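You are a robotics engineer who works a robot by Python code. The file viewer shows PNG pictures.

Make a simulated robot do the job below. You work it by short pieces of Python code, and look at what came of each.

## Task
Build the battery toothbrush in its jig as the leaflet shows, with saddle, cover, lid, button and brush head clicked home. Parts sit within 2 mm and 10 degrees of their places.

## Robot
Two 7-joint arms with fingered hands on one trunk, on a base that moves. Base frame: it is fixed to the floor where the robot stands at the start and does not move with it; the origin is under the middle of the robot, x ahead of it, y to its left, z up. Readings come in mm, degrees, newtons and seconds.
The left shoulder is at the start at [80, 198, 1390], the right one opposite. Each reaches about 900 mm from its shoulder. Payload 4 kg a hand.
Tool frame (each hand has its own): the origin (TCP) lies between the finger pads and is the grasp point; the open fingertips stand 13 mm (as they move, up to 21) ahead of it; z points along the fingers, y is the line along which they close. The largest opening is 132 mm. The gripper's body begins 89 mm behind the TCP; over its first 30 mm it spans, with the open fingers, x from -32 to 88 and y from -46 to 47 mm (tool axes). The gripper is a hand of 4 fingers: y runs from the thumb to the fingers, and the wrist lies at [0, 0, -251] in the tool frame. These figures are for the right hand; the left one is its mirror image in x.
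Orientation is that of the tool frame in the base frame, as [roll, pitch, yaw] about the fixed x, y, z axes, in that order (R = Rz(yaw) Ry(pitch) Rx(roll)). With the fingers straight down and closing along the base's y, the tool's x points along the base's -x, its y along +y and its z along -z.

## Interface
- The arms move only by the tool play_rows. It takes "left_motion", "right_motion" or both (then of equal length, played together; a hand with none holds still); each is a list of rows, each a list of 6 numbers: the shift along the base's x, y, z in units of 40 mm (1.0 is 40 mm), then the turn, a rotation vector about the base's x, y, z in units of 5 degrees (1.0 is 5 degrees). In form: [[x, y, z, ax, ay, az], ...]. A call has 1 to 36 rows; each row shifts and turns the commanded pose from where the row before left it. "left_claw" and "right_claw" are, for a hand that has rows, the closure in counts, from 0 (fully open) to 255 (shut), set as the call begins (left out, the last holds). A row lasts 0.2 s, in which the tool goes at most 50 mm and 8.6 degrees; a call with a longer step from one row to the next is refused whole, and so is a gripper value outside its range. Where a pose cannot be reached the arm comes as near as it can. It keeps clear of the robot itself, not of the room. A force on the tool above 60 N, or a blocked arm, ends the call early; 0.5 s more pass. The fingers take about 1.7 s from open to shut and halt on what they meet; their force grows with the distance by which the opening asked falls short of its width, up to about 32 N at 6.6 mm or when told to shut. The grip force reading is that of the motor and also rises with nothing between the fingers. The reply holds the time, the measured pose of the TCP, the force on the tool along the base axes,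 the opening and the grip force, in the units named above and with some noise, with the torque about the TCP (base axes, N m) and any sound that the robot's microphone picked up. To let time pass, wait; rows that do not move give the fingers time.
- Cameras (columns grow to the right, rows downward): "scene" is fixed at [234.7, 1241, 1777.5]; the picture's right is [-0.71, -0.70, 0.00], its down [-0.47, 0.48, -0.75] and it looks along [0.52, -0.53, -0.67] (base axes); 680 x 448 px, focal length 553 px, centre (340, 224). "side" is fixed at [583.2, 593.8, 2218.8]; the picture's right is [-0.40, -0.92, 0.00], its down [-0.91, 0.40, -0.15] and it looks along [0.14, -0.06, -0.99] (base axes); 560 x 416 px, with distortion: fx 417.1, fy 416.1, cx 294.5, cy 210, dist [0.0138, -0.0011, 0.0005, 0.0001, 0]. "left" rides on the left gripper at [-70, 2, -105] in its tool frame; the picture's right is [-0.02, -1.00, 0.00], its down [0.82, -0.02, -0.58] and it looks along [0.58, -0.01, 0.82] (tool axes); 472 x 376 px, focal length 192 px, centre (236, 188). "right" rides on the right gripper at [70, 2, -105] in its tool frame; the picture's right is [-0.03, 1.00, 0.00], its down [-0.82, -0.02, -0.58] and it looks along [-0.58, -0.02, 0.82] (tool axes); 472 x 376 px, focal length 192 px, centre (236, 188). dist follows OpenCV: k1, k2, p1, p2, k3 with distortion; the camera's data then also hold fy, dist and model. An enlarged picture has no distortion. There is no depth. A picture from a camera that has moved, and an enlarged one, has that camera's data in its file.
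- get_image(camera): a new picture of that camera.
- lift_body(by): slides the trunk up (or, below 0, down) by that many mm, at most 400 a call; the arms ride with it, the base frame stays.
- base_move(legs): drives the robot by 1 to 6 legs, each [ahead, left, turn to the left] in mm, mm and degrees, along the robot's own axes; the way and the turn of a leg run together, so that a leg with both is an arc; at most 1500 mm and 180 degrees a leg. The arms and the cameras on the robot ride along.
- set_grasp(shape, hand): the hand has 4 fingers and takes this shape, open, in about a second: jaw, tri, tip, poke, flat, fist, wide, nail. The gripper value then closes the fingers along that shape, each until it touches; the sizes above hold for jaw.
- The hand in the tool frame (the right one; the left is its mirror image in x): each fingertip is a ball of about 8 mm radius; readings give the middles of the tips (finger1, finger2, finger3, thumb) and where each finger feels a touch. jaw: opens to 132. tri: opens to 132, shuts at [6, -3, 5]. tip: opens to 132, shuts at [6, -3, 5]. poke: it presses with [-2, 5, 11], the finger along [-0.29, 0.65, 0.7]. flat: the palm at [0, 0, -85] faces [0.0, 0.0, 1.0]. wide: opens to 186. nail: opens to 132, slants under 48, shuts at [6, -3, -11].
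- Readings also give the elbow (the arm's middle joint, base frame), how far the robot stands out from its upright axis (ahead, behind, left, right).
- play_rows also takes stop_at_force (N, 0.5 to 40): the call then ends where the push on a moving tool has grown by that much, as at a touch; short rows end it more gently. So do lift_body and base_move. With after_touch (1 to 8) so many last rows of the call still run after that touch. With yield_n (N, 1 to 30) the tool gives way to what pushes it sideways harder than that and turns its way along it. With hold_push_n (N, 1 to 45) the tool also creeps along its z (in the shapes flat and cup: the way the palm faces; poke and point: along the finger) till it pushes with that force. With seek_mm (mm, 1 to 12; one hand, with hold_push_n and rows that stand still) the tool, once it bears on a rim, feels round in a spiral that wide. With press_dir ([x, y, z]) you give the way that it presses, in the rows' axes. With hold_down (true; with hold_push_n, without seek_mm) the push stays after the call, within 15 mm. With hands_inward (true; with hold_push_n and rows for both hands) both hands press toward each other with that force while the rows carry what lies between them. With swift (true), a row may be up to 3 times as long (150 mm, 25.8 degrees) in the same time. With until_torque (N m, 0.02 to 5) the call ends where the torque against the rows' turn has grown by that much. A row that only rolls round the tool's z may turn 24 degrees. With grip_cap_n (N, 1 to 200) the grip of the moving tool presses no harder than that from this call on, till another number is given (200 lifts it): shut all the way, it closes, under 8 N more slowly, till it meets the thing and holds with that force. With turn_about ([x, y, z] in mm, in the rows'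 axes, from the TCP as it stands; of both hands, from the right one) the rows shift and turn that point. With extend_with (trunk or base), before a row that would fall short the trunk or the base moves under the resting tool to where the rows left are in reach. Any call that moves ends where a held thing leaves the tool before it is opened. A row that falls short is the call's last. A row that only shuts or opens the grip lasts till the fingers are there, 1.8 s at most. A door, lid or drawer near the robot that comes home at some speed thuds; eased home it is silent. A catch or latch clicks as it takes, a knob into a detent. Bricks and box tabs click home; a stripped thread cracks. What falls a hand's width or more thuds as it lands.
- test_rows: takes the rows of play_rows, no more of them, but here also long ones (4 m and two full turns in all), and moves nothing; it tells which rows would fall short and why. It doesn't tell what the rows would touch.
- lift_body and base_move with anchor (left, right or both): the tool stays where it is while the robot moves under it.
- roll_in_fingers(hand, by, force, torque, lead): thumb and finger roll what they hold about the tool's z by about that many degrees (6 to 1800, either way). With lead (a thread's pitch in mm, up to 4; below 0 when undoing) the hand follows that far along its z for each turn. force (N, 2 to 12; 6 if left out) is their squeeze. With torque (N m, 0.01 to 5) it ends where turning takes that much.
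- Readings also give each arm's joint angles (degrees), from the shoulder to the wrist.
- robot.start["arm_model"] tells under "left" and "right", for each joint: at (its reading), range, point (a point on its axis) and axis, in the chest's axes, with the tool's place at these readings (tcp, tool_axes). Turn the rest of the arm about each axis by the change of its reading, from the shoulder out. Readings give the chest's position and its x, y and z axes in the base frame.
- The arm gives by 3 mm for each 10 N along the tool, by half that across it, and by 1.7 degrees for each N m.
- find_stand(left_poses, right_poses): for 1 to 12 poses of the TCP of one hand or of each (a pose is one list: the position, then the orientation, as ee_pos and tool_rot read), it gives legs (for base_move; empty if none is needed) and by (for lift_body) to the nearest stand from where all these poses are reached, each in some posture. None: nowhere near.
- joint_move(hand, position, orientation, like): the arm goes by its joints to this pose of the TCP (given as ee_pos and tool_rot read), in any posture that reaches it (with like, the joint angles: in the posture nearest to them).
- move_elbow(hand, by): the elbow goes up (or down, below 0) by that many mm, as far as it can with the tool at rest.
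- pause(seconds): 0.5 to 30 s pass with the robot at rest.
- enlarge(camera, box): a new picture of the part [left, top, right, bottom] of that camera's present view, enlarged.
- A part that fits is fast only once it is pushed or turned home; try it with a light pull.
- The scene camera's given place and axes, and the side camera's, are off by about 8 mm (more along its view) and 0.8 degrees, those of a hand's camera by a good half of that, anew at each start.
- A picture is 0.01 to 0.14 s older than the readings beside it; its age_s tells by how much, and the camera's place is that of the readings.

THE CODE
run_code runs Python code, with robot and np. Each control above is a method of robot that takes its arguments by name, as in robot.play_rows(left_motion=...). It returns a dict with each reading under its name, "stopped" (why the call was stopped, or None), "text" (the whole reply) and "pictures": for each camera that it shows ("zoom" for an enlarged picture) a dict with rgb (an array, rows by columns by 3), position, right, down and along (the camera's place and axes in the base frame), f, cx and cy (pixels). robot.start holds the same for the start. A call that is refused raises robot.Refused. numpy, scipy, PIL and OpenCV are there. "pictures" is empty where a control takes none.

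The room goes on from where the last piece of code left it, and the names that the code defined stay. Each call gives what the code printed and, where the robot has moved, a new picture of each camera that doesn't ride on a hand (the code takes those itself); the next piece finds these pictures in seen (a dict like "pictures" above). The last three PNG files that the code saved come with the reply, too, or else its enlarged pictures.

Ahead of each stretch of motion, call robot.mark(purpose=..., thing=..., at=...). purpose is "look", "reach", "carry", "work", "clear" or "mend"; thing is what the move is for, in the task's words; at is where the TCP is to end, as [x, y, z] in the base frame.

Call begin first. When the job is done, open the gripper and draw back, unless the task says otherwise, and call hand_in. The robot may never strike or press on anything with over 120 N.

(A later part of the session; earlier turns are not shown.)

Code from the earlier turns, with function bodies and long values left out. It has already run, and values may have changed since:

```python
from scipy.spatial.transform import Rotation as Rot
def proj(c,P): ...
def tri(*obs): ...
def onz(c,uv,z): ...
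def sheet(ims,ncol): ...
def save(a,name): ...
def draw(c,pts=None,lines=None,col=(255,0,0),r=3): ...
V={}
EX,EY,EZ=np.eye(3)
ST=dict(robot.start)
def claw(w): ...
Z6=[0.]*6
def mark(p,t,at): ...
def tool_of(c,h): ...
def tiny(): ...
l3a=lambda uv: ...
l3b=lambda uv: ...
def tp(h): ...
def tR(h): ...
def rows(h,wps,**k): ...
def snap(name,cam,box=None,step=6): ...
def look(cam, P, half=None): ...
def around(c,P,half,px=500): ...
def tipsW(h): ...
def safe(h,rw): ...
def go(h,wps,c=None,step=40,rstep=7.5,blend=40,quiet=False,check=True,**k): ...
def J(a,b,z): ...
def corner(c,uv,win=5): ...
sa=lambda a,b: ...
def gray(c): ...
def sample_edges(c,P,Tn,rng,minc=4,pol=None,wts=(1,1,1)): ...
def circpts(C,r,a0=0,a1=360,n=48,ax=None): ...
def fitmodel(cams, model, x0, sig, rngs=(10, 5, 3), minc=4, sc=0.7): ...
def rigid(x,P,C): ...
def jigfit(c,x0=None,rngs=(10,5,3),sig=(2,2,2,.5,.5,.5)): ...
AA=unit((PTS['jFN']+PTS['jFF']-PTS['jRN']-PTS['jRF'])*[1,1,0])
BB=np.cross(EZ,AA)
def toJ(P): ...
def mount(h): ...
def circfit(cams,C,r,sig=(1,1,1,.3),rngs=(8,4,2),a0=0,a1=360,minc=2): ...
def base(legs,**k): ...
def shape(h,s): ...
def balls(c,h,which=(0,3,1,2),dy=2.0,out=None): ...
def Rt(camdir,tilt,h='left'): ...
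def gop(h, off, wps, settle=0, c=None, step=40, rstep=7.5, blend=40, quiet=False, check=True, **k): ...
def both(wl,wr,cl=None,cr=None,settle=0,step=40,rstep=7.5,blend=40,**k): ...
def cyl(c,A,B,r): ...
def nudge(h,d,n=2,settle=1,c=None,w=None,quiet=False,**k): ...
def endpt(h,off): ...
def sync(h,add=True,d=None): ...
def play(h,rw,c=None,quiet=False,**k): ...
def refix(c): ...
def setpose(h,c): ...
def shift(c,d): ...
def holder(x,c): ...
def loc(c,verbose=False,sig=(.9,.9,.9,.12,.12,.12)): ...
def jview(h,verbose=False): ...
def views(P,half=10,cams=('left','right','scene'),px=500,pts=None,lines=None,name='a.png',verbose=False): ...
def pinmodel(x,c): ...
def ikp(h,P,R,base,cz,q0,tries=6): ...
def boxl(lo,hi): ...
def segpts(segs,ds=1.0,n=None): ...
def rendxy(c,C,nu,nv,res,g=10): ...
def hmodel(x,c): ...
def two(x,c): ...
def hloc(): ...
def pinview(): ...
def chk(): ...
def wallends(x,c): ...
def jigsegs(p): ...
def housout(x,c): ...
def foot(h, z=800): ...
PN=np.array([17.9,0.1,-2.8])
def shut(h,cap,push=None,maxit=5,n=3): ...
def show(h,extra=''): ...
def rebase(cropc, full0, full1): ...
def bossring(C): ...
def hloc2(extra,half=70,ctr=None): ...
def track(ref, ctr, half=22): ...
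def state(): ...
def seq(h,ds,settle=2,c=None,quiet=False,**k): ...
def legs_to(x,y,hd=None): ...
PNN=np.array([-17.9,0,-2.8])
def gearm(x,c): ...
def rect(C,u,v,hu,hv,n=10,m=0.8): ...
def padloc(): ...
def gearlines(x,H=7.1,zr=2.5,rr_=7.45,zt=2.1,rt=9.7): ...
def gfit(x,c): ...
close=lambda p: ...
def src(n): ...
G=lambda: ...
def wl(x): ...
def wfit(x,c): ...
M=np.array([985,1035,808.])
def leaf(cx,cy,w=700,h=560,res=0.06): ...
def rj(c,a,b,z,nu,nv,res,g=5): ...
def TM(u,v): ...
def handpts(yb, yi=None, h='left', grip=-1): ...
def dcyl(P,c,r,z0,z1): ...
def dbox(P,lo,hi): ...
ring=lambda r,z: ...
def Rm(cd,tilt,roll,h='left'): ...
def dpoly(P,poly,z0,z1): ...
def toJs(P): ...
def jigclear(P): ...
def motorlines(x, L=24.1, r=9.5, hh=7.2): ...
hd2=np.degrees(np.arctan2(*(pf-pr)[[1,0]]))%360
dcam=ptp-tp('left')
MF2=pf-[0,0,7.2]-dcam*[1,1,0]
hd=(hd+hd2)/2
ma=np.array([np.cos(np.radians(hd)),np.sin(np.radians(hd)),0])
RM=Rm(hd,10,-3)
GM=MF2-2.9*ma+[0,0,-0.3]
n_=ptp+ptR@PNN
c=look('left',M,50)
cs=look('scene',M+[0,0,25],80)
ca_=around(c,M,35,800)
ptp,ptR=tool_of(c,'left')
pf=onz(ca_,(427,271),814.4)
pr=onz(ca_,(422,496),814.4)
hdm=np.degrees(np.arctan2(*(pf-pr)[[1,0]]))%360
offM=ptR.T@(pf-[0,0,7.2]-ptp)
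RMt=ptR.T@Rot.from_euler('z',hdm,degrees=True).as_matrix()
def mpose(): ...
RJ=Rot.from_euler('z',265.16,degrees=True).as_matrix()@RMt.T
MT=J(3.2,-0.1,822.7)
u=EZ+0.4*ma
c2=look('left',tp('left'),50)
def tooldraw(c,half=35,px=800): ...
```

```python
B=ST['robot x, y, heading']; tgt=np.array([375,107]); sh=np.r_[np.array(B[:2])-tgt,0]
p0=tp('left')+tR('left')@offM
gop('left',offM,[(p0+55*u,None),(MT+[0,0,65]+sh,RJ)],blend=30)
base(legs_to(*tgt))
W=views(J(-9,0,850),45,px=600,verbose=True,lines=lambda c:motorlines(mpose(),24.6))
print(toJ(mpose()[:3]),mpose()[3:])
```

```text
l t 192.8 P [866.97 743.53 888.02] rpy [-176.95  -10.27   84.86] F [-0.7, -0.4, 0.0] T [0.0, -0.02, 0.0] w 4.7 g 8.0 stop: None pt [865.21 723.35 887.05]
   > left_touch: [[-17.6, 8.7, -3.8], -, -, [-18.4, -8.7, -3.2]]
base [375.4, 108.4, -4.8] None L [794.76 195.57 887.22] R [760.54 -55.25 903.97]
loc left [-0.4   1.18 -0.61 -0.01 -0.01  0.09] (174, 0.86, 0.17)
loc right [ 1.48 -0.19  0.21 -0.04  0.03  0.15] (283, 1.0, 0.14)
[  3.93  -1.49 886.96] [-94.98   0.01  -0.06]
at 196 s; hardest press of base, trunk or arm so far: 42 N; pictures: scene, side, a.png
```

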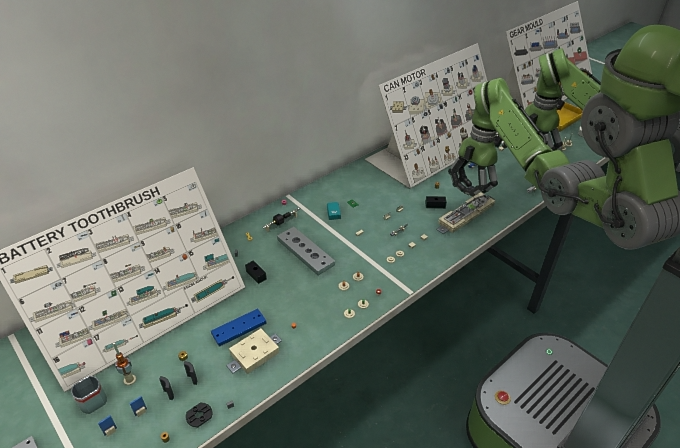

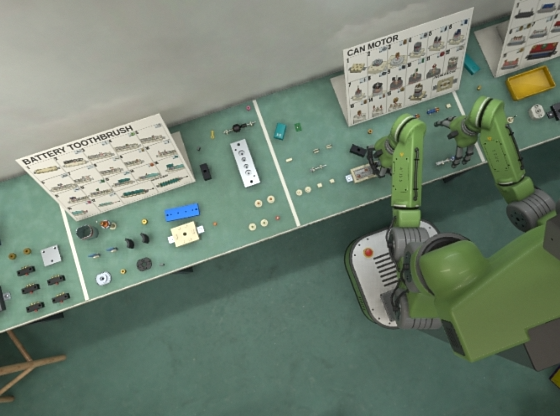

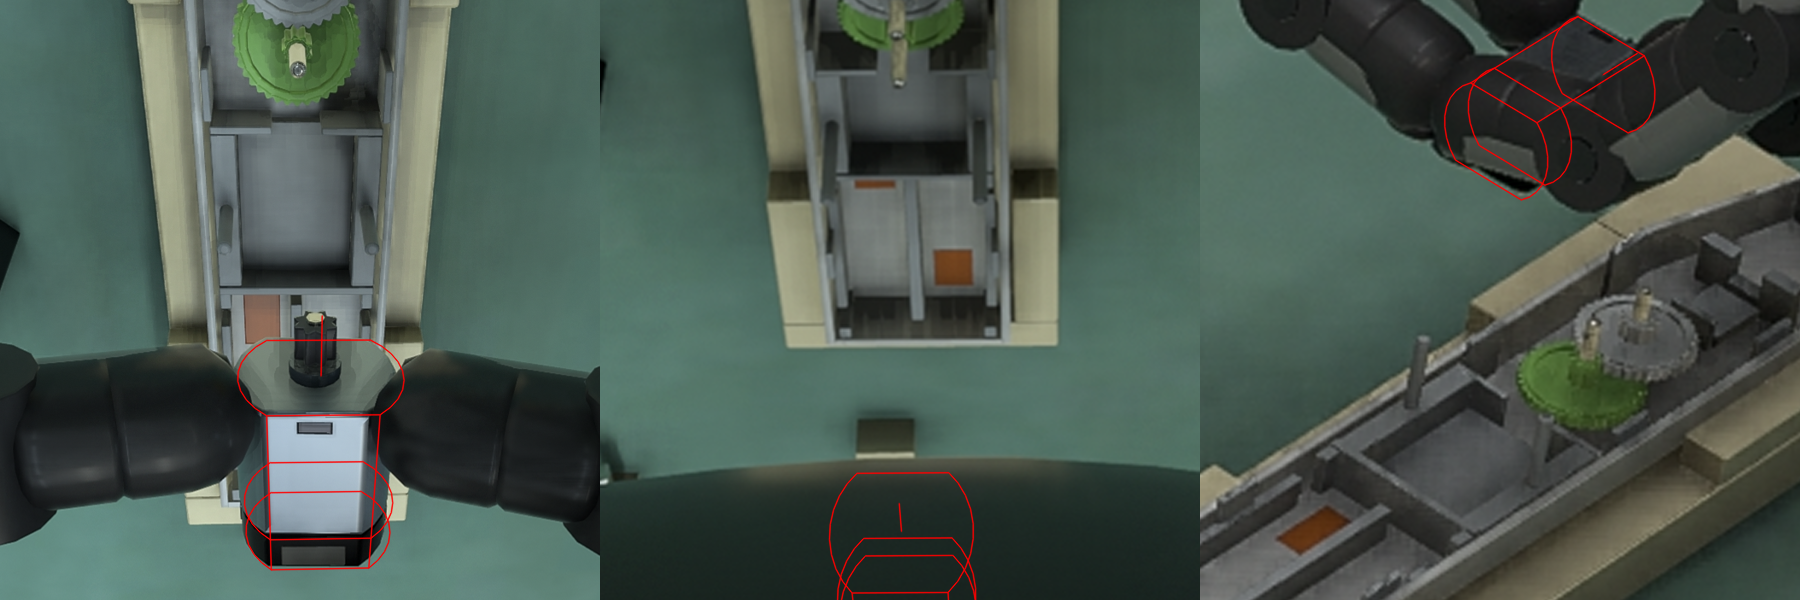

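```python
offM=offM+tR('left').T@(0.6*BB)
gop('left',offM,[(MT+[0,0,20],RJ)],settle=2,step=20)
W=views(J(-7,0,833),24,px=600,verbose=True,lines=lambda c:motorlines(mpose(),24.6)+[[J(-23.55,-9.95,821.35),J(3.97,-9.95,821.35),J(3.97,9.8,821.35),J(-23.55,9.8,821.35),J(-23.55,-9.95,821.35)]])
print(toJ(mpose()[:3]),mpose()[3:])
```

```text
l t 197.6 P [796.   194.97 843.43] rpy [-176.93  -10.05   84.6 ] F [0.6, -0.3, -0.6] T [0.0, 0.01, 0.02] w 4.4 g 7.7 stop: None pt [794.75 174.74 842.54]
   > left_mean force: [0.17, 0.14, -0.35]
   > left_touch: [[-17.7, 10.4, -2.7], -, -, [-17.7, -8.9, -3.0]]
loc left [ 0.52  1.55  0.01 -0.21 -0.18 -0.01] (190, 0.94, 0.14)
loc right [ 0.45  1.8   1.98 -0.45  0.07 -0.  ] (226, 0.92, 0.12)
[  4.6   -0.95 842.76] [-95.02  -0.21  -0.13]
at 198 s; hardest press of base, trunk or arm so far: 42 N; pictures: scene, side, a.png
```

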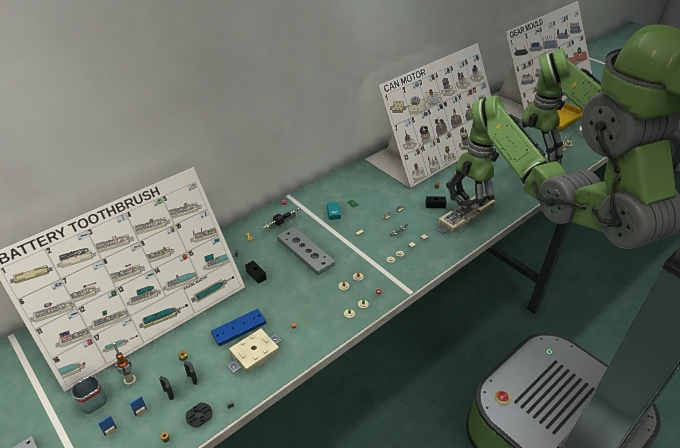

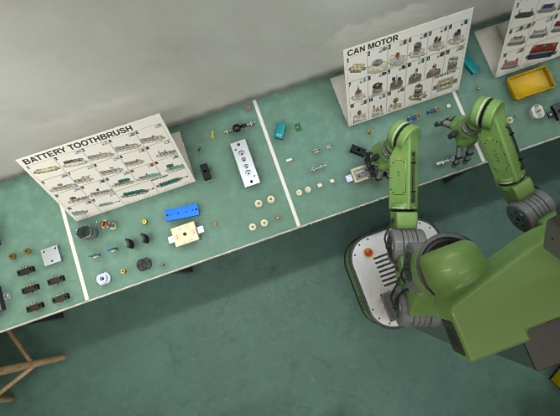

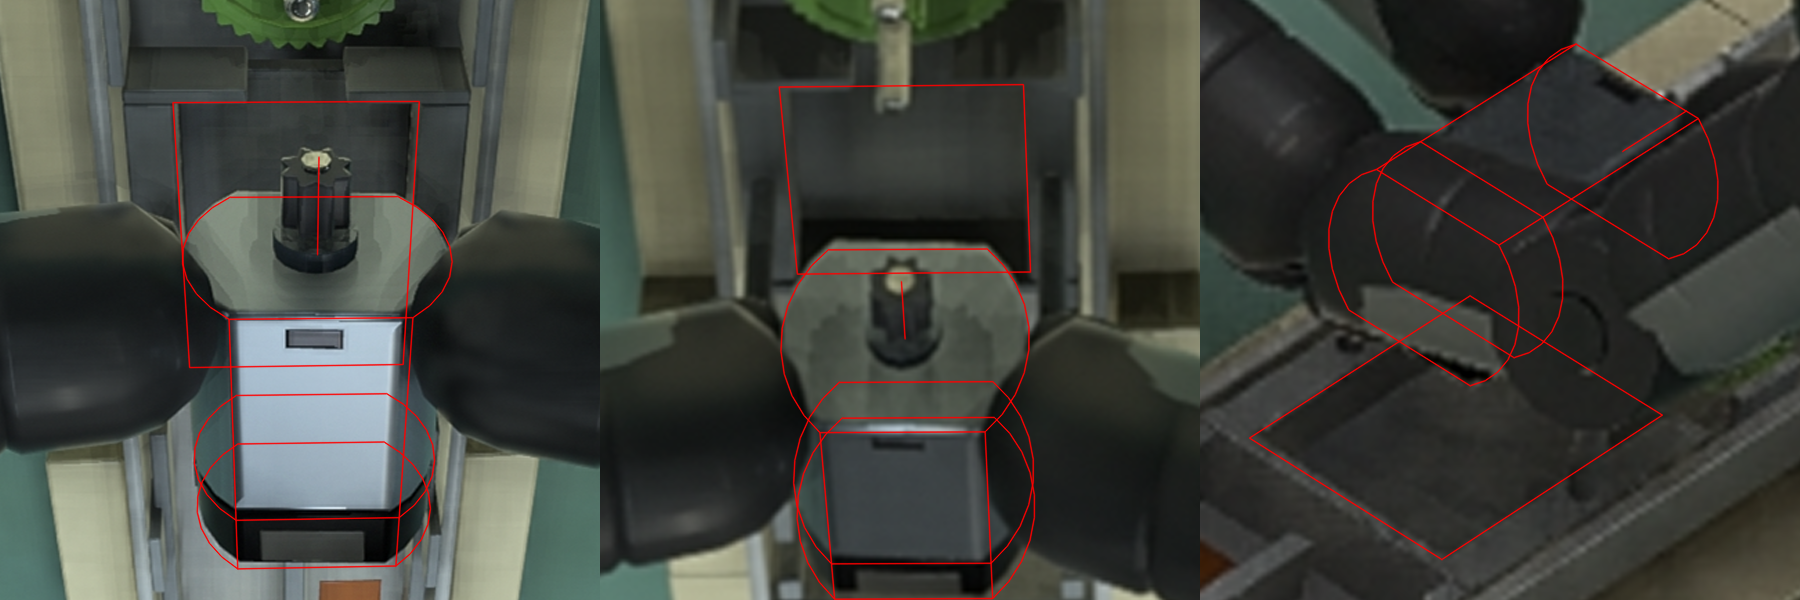

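```python
offM=offM+tR('left').T@(0.2*BB)
d=J(3.2,-0.1,830.8)-mpose()[:3]; print(toJ(mpose()[:3]),d)
seq('left',[d*[1,1,0.1],d*[0,0,.3],d*[0,0,.3],d*[0,0,.3]],settle=2,stop_at_force=2.5)
pk=[[J(-23.55,-9.95,821.35),J(3.97,-9.95,821.35),J(3.97,9.8,821.35),J(-23.55,9.8,821.35),J(-23.55,-9.95,821.35)]]
W=views(J(-7,0,828),22,px=600,verbose=True,lines=lambda c:motorlines(mpose(),24.6)+pk)
print(toJ(mpose()[:3]),mpose()[3:])
```

```text
[  4.6   -0.75 842.76] [  0.76   1.34 -11.96]
l t 199.0 P [796.13 195.2  831.59] rpy [-176.8    -9.98   84.52] F [-0.1, 0.6, 0.0] T [-0.02, 0.01, 0.0] w 4.5 g 8.3 stop: None 
   > left_mean force: [0.06, 0.13, 0.08]
   > left_touch: [[-18.7, 10.0, -2.6], -, -, [-18.8, -8.9, -2.9]]
loc left [ 0.1   0.5   0.32 -0.11  0.23 -0.09] (177, 0.85, 0.26)
loc right [ 0.15  0.23 -0.16 -0.23  0.01  0.04] (195, 0.99, 0.09)
[  3.38   0.26 830.54] [-95.01  -0.07   0.17]
at 199 s; hardest press of base, trunk or arm so far: 42 N; pictures: scene, side, a.png
```

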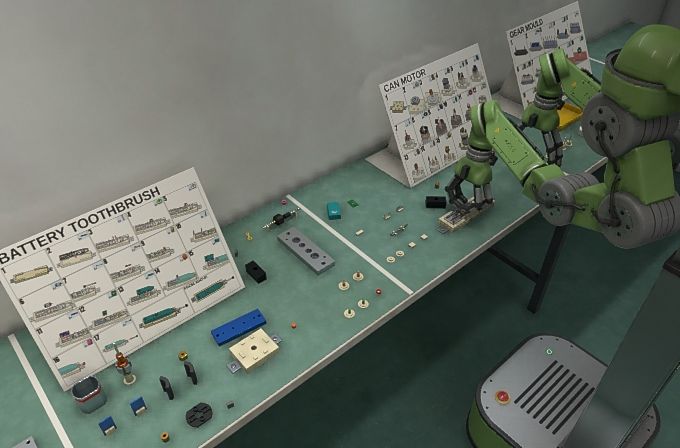

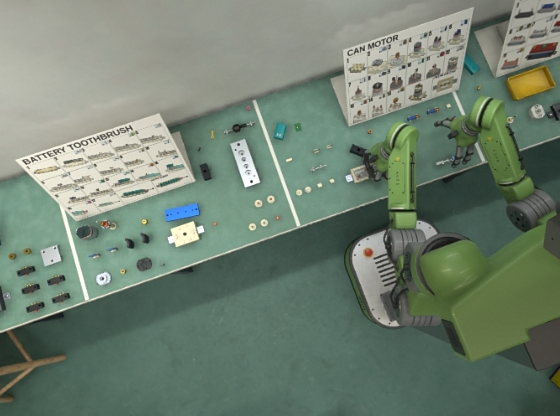

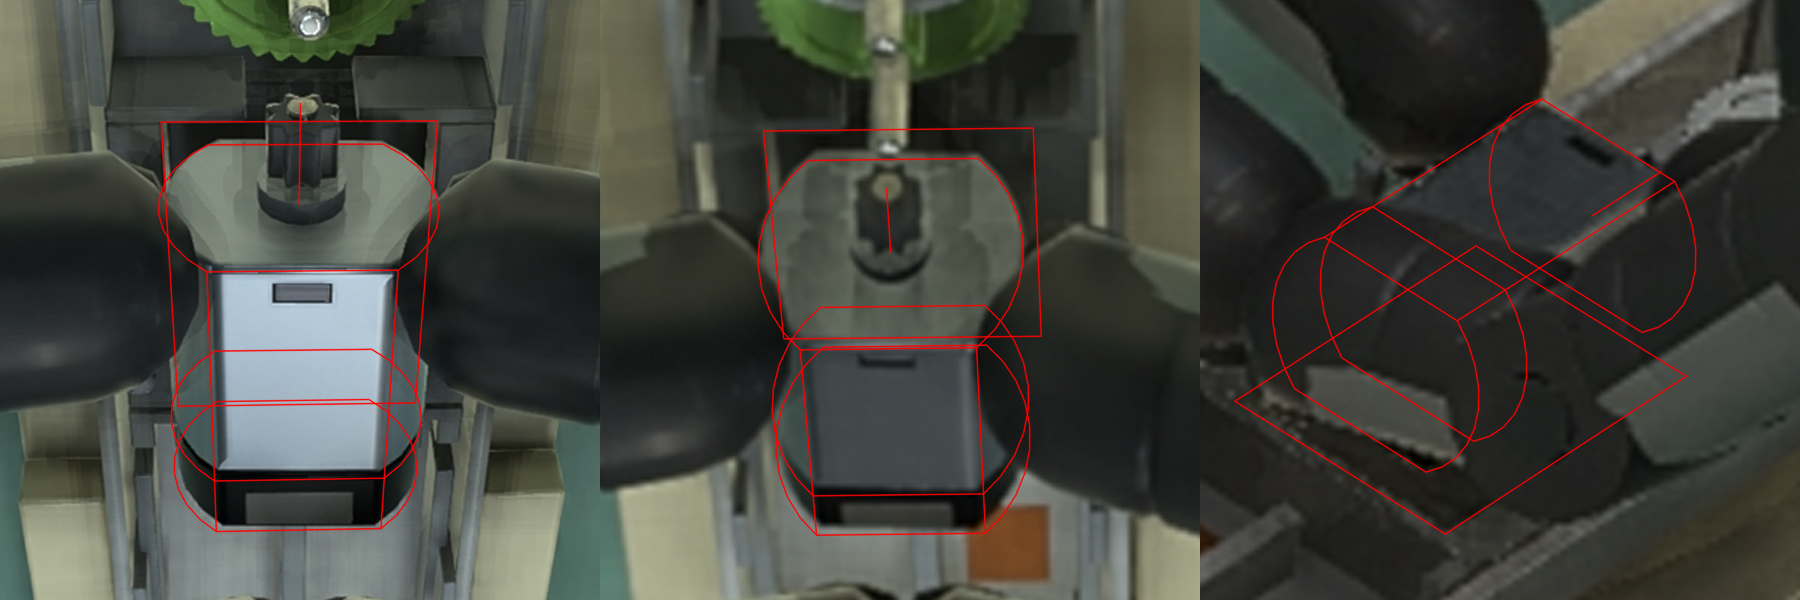

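```python
r=seq('left',[-0.3*AA-0.3*BB+[0,0,-0.8]]+[[0,0,-1.0]]*4,settle=2,stop_at_force=1.8)
W=views(J(-7,0,825),22,px=600,verbose=True,lines=lambda c:motorlines(mpose(),24.6)+pk)
print(toJ(mpose()[:3]),mpose()[3:])
```

```text
l t 200.6 P [796.4  195.63 826.5 ] rpy [-176.8    -9.98   84.64] F [0.1, -1.1, -0.2] T [0.0, 0.02, -0.01] w 4.5 g 8.0 stop: None 
   > left_mean force: [-0.1, -0.16, -0.37]
   > left_touch: [[-17.2, 10.3, -3.4], -, -, [-18.1, -9.2, -2.8]]
loc left [-0.17  0.31 -0.12 -0.06 -0.03  0.02] (198, 0.82, 0.18)
loc right [ 0.05  0.45  0.58 -0.25 -0.01  0.03] (212, 0.99, 0.09)
[  2.81   0.5  825.84] [-94.99  -0.01  -0.09]
at 201 s; hardest press of base, trunk or arm so far: 42 N; pictures: scene, side, a.png
```

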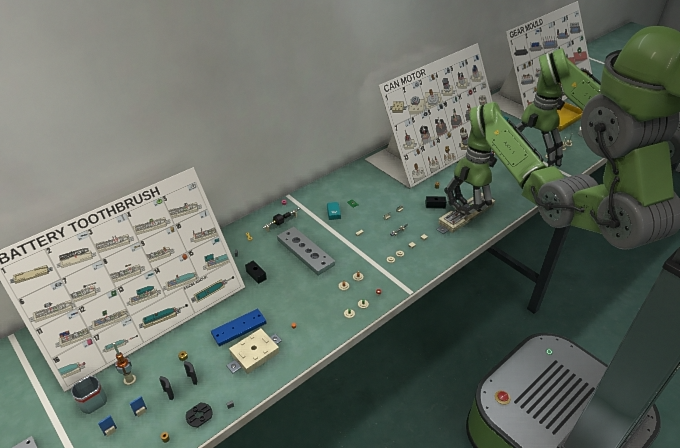

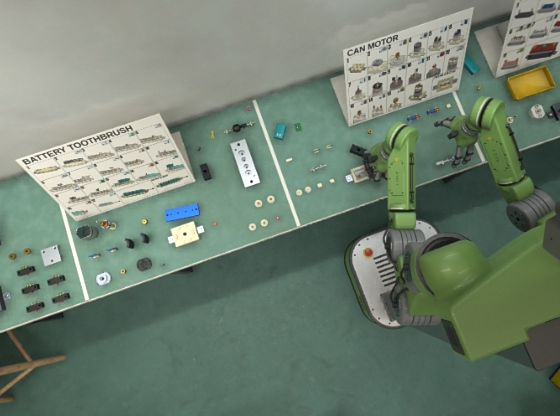

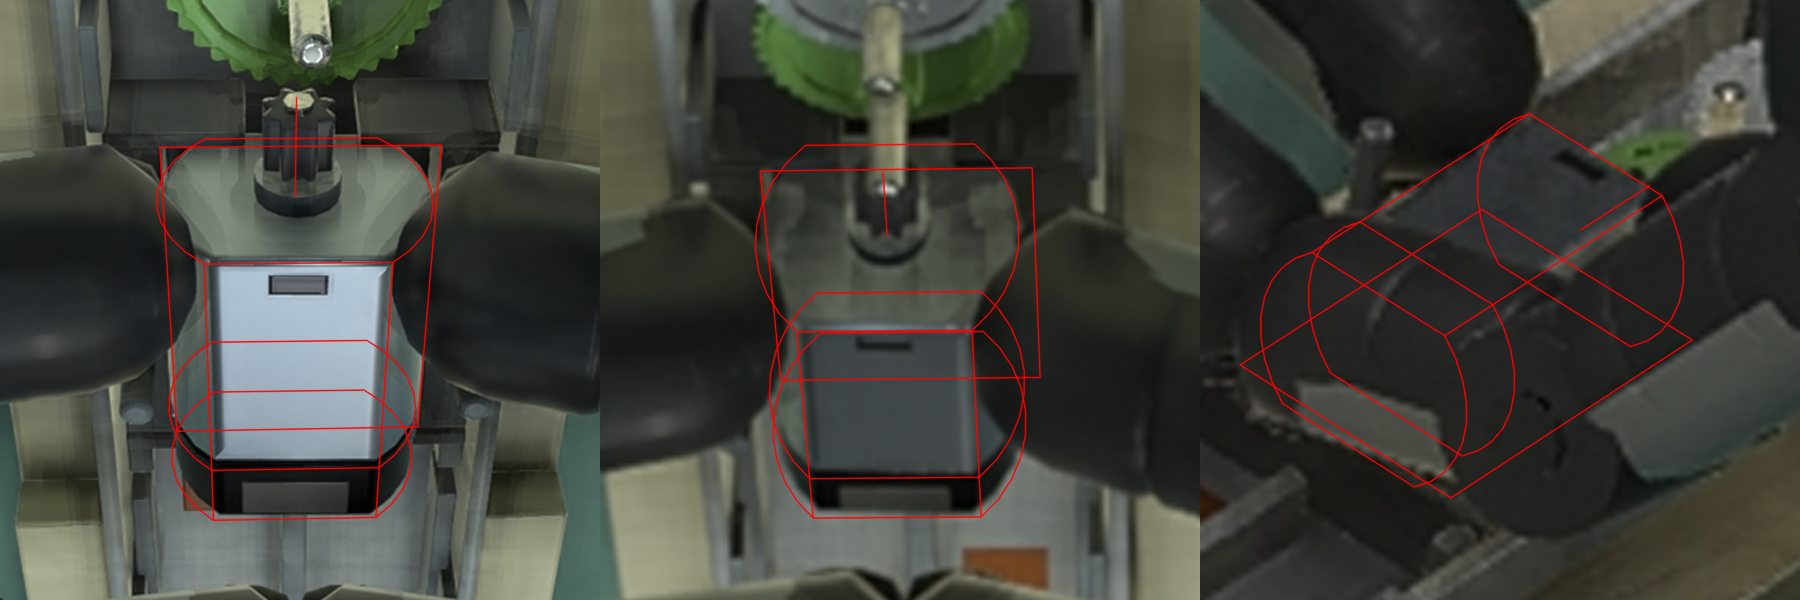

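```python
r=seq('left',[-0.4*BB+[0,0,-0.5],[0,0,-0.5]],settle=1,stop_at_force=1.8)
mark('clear','motor',tp('left'))
play('left',[Z6]*4,c=claw(21))
W=views(J(-7,0,825),22,px=600,verbose=True,lines=lambda c:motorlines(np.r_[J(3.2,-0.1,822.7),265.16,0,0],24.6))
```

```text
l t 201.4 P [796.35 195.68 825.92] rpy [-176.9    -9.95   84.59] F [-0.3, 0.4, 0.3] T [0.03, 0.0, -0.01] w 4.5 g 7.8 stop: None 
   > left_touch: [[-18.0, 9.8, -2.2], -, -, [-17.8, -9.0, -2.5]]
l t 203.2 P [796.54 195.9  826.12] rpy [-176.89   -9.95   84.58] F [0.2, -0.5, -0.4] T [-0.01, -0.01, 0.02] w 20.5 g 0.1 stop: None 
   > left_mean force: [0.14, -0.02, -0.39]
loc left [ 0.29  0.76  0.06 -0.1  -0.08 -0.06] (209, 0.85, 0.19)
loc right [-0.01  1.1   1.53 -0.48  0.02  0.  ] (251, 0.92, 0.11)
at 203 s; hardest press of base, trunk or arm so far: 42 N; pictures: scene, side, a.png
```

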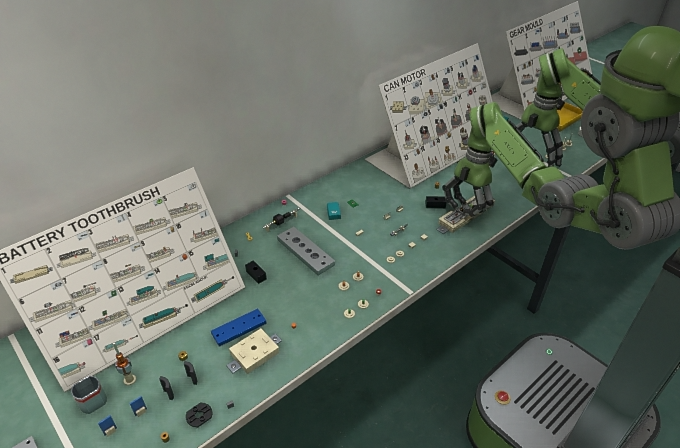

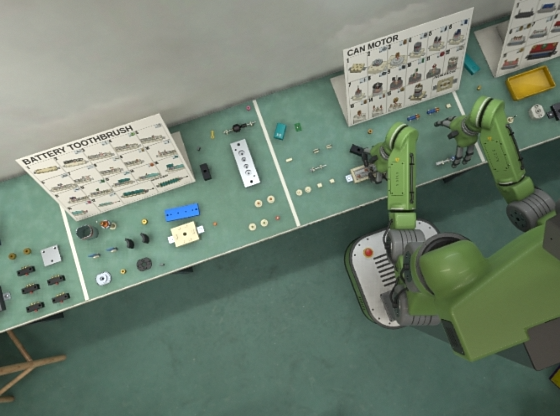

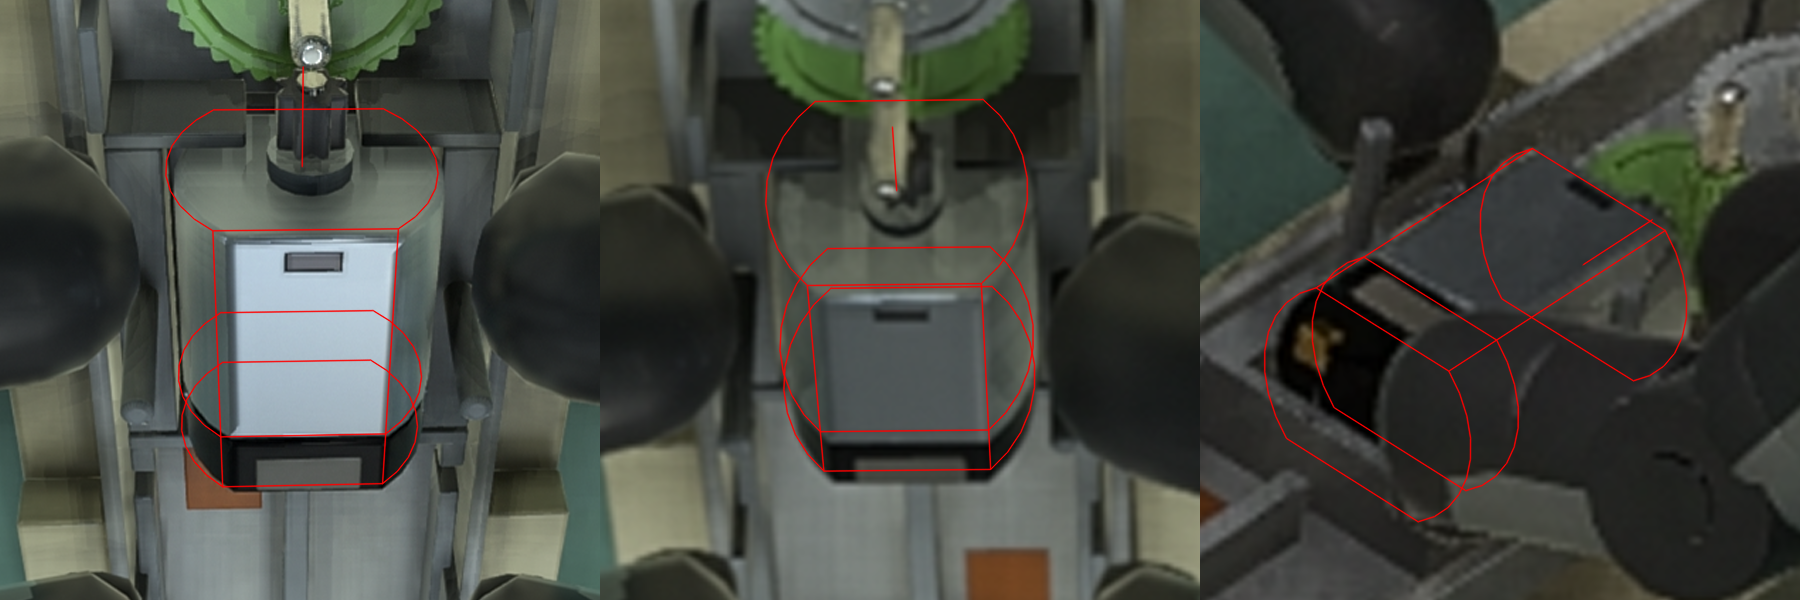

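```python
for u in [((313,262),(301,315),(388,193)),((308,474),(311,470),(198,307))]:
    p,e=tri((W['left'],u[0]),(W['right'],u[1]),(W['scene'],u[2])); print(toJ(p),e)
V['L14']=W['left_full']; V['R14']=W['right_full']
cS=look('scene',J(65,0,820),45); cT=look('side',J(65,0,820),45)
print(toJ(V['L14']['position']),toJ(V['R14']['position']))
ims=[rj(V['L14'],62,0,822.2,900,600,0.06),rj(V['R14'],62,0,822.2,900,600,0.06),rj(cS,62,0,822.2,900,600,0.06),rj(V['L12'],62,0,822.2,900,600,0.06)]
save(sheet(ims,2),'a.png')
RD=np.array([884,360,812.]); cs=look('scene',RD,45); ca=look('side',RD,45)
Wr={'s':around(cs,RD,(42,28),900),'t':around(ca,RD,(42,28),900)}
ims=[Wr['s'],Wr['t']]
for k in ['L2','L3','L4','L5','L6','L7','L8','L9']:
    c=V[k]
    if (RD-c['position'])@c['along']>30:
        u=proj(c,RD)
        if 0<u[0]<c['rgb'].shape[1] and 0<u[1]<c['rgb'].shape[0]: print(k,u,c['rgb'].shape,c['position']); Wr[k]=around(c,RD,(42,28),900); ims.append(Wr[k])
save(sheet(ims,2),'b.png')
```

```text
[  1.18  -0.58 830.95] [0.07, 0.08, 0.03]
[-19.56  -0.32 830.86] [0.28, 0.19, 0.38]
[ 69.68   3.73 917.44] [ 307.98  -16.56 1011.41]
L8 [1431.53 1240.64] (1863, 2835, 3) [773.58 460.93 983.56]
L9 [ 905.12 1153.66] (1624, 1924, 3) [777.87 465.74 944.87]
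at 203 s; hardest press of base, trunk or arm so far: 42 N; pictures: a.png, b.png
```

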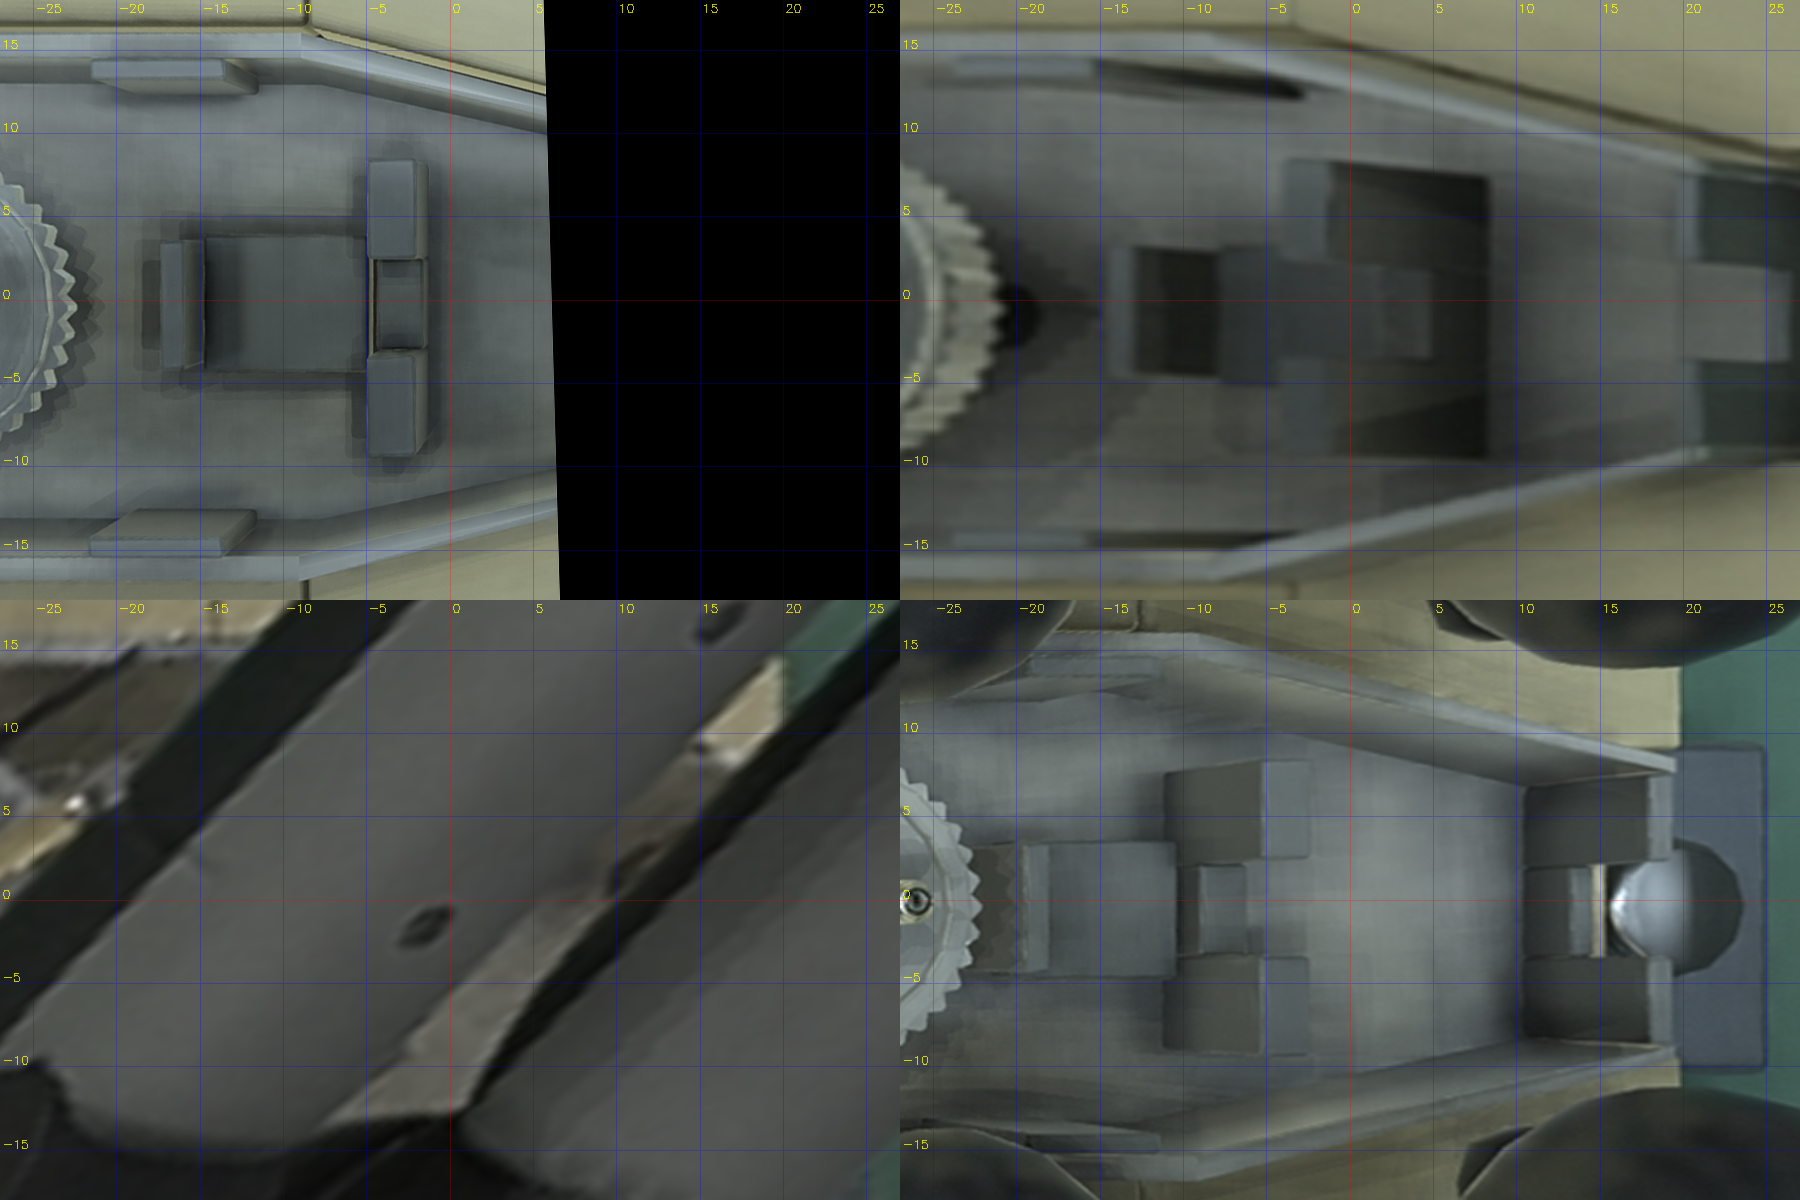

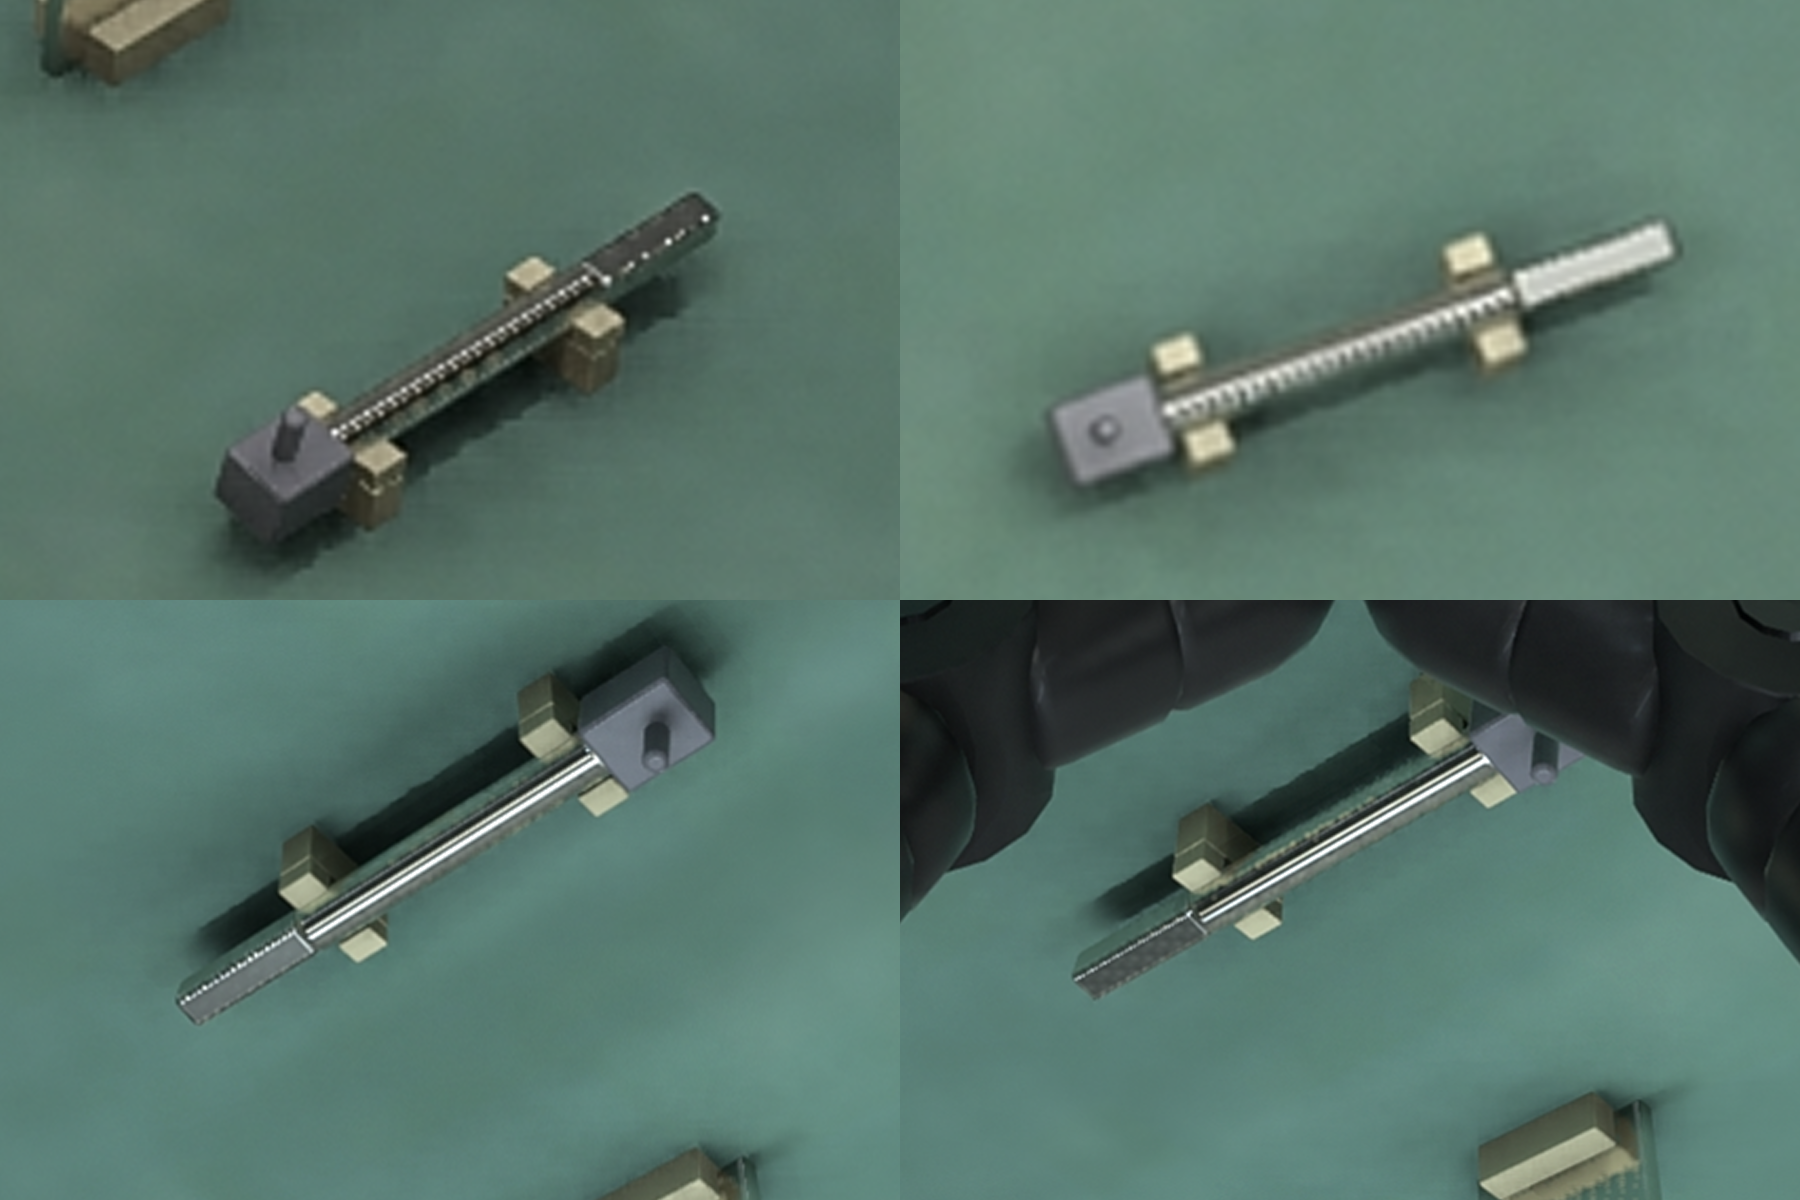

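```python
def TR(**k): 
    p,e=tri(*[(Wr[n],u) for n,u in k.items()]); return p,e
F={}
F['pin']=TR(s=(293,414),t=(205,431),L8=(654,162),L9=(642,172))
F['rear near']=TR(s=(281,503),t=(175,486),L8=(668,82))
F['rear far']=TR(s=(229,453),t=(150,406),L8=(715,137))
F['front near']=TR(s=(352,458),t=(272,455),L8=(582,135),L9=(574,135))
F['front far']=TR(t=(245,376),L8=(630,192))
F['rear near bottom']=TR(s=(268,543),L8=(668,47))
F['end near']=TR(s=(720,215),t=(775,253),L8=(177,402),L9=(174,377))
F['end far']=TR(s=(697,192),t=(762,220),L8=(197,424),L9=(196,399))
F['sq near']=TR(s=(606,282),t=(627,307),L8=(297,327),L9=(292,312))
F['post1 near']=TR(s=(379,456),t=(309,443),L8=(546,137),L9=(534,135))
F['post1 far']=TR(s=(316,404),t=(276,353),L8=(603,200),L9=(595,191))
F['post2 near']=TR(s=(597,322),t=(601,342),L8=(304,290),L9=(297,274))
F['post2 far']=TR(s=(531,274),t=(568,253),L8=(364,345),L9=(359,323))
for k,(p,e) in F.items(): print(k,p,e)
# seat: points read off the 822.2-plane renders
def seatpt(**k):
    ob=[]
    for n,(px,py) in k.items():
        P=J(62+(px-449.5)*0.06,-(py-299.5)*0.06,822.2); ob.append((V[n],proj(V[n],P)))
    p,e=tri(*ob); return toJ(p),e
print('stop rear top',seatpt(L14=(162,367),R14=(211,376),L12=(127,372)))
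print('stop front top',seatpt(L14=(182,367),R14=(236,376),L12=(150,372)))
print('floor at stop',seatpt(L14=(205,363),R14=(318,378)))
print('floor at support',seatpt(L14=(367,370),L12=(277,375)))
print('support rear top',seatpt(L14=(369,160),R14=(384,158),L12=(363,161)))
print('support front top',seatpt(L14=(415,160),R14=(432,158),L12=(410,161)))
print('support -b',seatpt(L14=(369,456),L12=(360,456)),seatpt(L14=(369,353),L12=(361,356)),seatpt(L14=(369,257),L12=(363,259)))
print('notch floor',seatpt(L14=(378,347),R14=(481,357),L12=(299,352)))
print('nose top',seatpt(R14=(801,263),L12=(773,261)),seatpt(R14=(802,362),L12=(773,357)))
print('nose notch',seatpt(R14=(888,268),L12=(692,265)))
```

```text
pin [880.98 386.58 816.72] [0.22, 0.12, 0.53, 0.7]
rear near [878.82 390.61 810.56] [0.53, 0.27, 0.73]
rear far [886.29 389.64 811.15] [0.54, 0.11, 0.5]
front near [878.02 381.15 810.21] [0.27, 0.42, 0.86, 0.31]
front far [885.16 380.7  812.71] [0.25, 0.25]
rear near bottom [880.1  390.42 804.28] [0.38, 0.38]
end near [876.32 329.62 808.6 ] [0.36, 0.04, 0.69, 0.36]
end far [879.4  329.48 809.41] [0.42, 0.18, 0.53, 0.32]
sq near [877.64 344.81 808.66] [0.28, 0.47, 0.76, 0.23]
post1 near [877.96 376.95 807.34] [0.05, 0.11, 0.66, 0.58]
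post1 far [886.78 376.15 807.74] [0.37, 0.11, 0.66, 0.54]
post2 near [875.7  347.92 807.07] [0.08, 0.17, 0.67, 0.44]
post2 far [884.65 347.11 807.05] [0.29, 0.07, 0.71, 0.37]
stop rear top (array([ 44.23,  -4.35, 819.78]), [0.15, 0.11, 0.08])
stop front top (array([ 45.57,  -4.35, 819.76]), [0.25, 0.18, 0.15])
floor at stop (array([ 45.89,  -4.31, 816.07]), [0.02, 0.02])
floor at support (array([ 56.26,  -4.66, 816.3 ]), [0.06, 0.06])
support rear top (array([ 57.2 ,   8.45, 821.63]), [0.12, 0.14, 0.1])
support front top (array([ 60.01,   8.45, 821.6 ]), [0.15, 0.16, 0.12])
support -b (array([ 57.1 ,  -9.44, 821.64]), [0.02, 0.02]) (array([ 57.11,  -3.32, 821.69]), [0.07, 0.07]) (array([ 57.12,   2.5 , 821.82]), [0.05, 0.05])
notch floor (array([ 57.09,  -3.15, 816.97]), [0.07, 0.07, 0.02])
nose top (array([ 82.2 ,   2.31, 821.46]), [0.04, 0.04]) (array([ 82.23,  -3.57, 821.43]), [0.12, 0.12])
nose notch (array([ 82.06,   2.38, 816.82]), [0.03, 0.03])
at 203 s; hardest press of base, trunk or arm so far: 42 N; pictures: none, as the robot has not moved
```

```python
BT=np.array([882.1,385.6,811.3])  # block top centre
RR=Rm(265.2,-6,9); print(RR[:,2])
mark('clear','motor',tp('left')+[0,0,25])
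go('left',[(tp('left')+[0,0,25],tR('left'))],step=14,quiet=True)
GR=BT+2.5*RR[:,2]
mark('reach','rod',GR-RR@PN)
gop('left',PN,[(np.array([830,280,868]),Rm(265.2,2,3)),(GR-45*RR[:,2],RR),(GR-18*RR[:,2],RR)],c=claw(11),blend=25,settle=3)
print(ST['left_fingertips'])
c=look('left',BT-[0,20,0],50); cs=look('scene',BT); ca=look('side',BT)
Wr['L']=around(c,BT-[2,25,0],(30,42),640)
save(sheet([draw(Wr['L'],[F[k][0] for k in F]),around(c,BT,11,896)],2),'a.png')
```

```text
[ 0.15 -0.12 -0.98]
l t 206.5 P [878.37 370.41 825.89] rpy [170.88   6.08  84.69] F [-0.2, -0.2, 0.1] T [-0.05, 0.03, 0.0] w 10.9 g 0.1 stop: None pt [879.71 388.45 826.76]
   > left_mean force: [0.16, 0.29, -0.15]
[[-18.1, 13.1, -11.5], [18.1, 13.0, -11.2], [17.7, -13.5, -10.5], [-19.3, -14.0, -11.5]]
at 207 s; hardest press of base, trunk or arm so far: 42 N; pictures: scene, side, a.png
```

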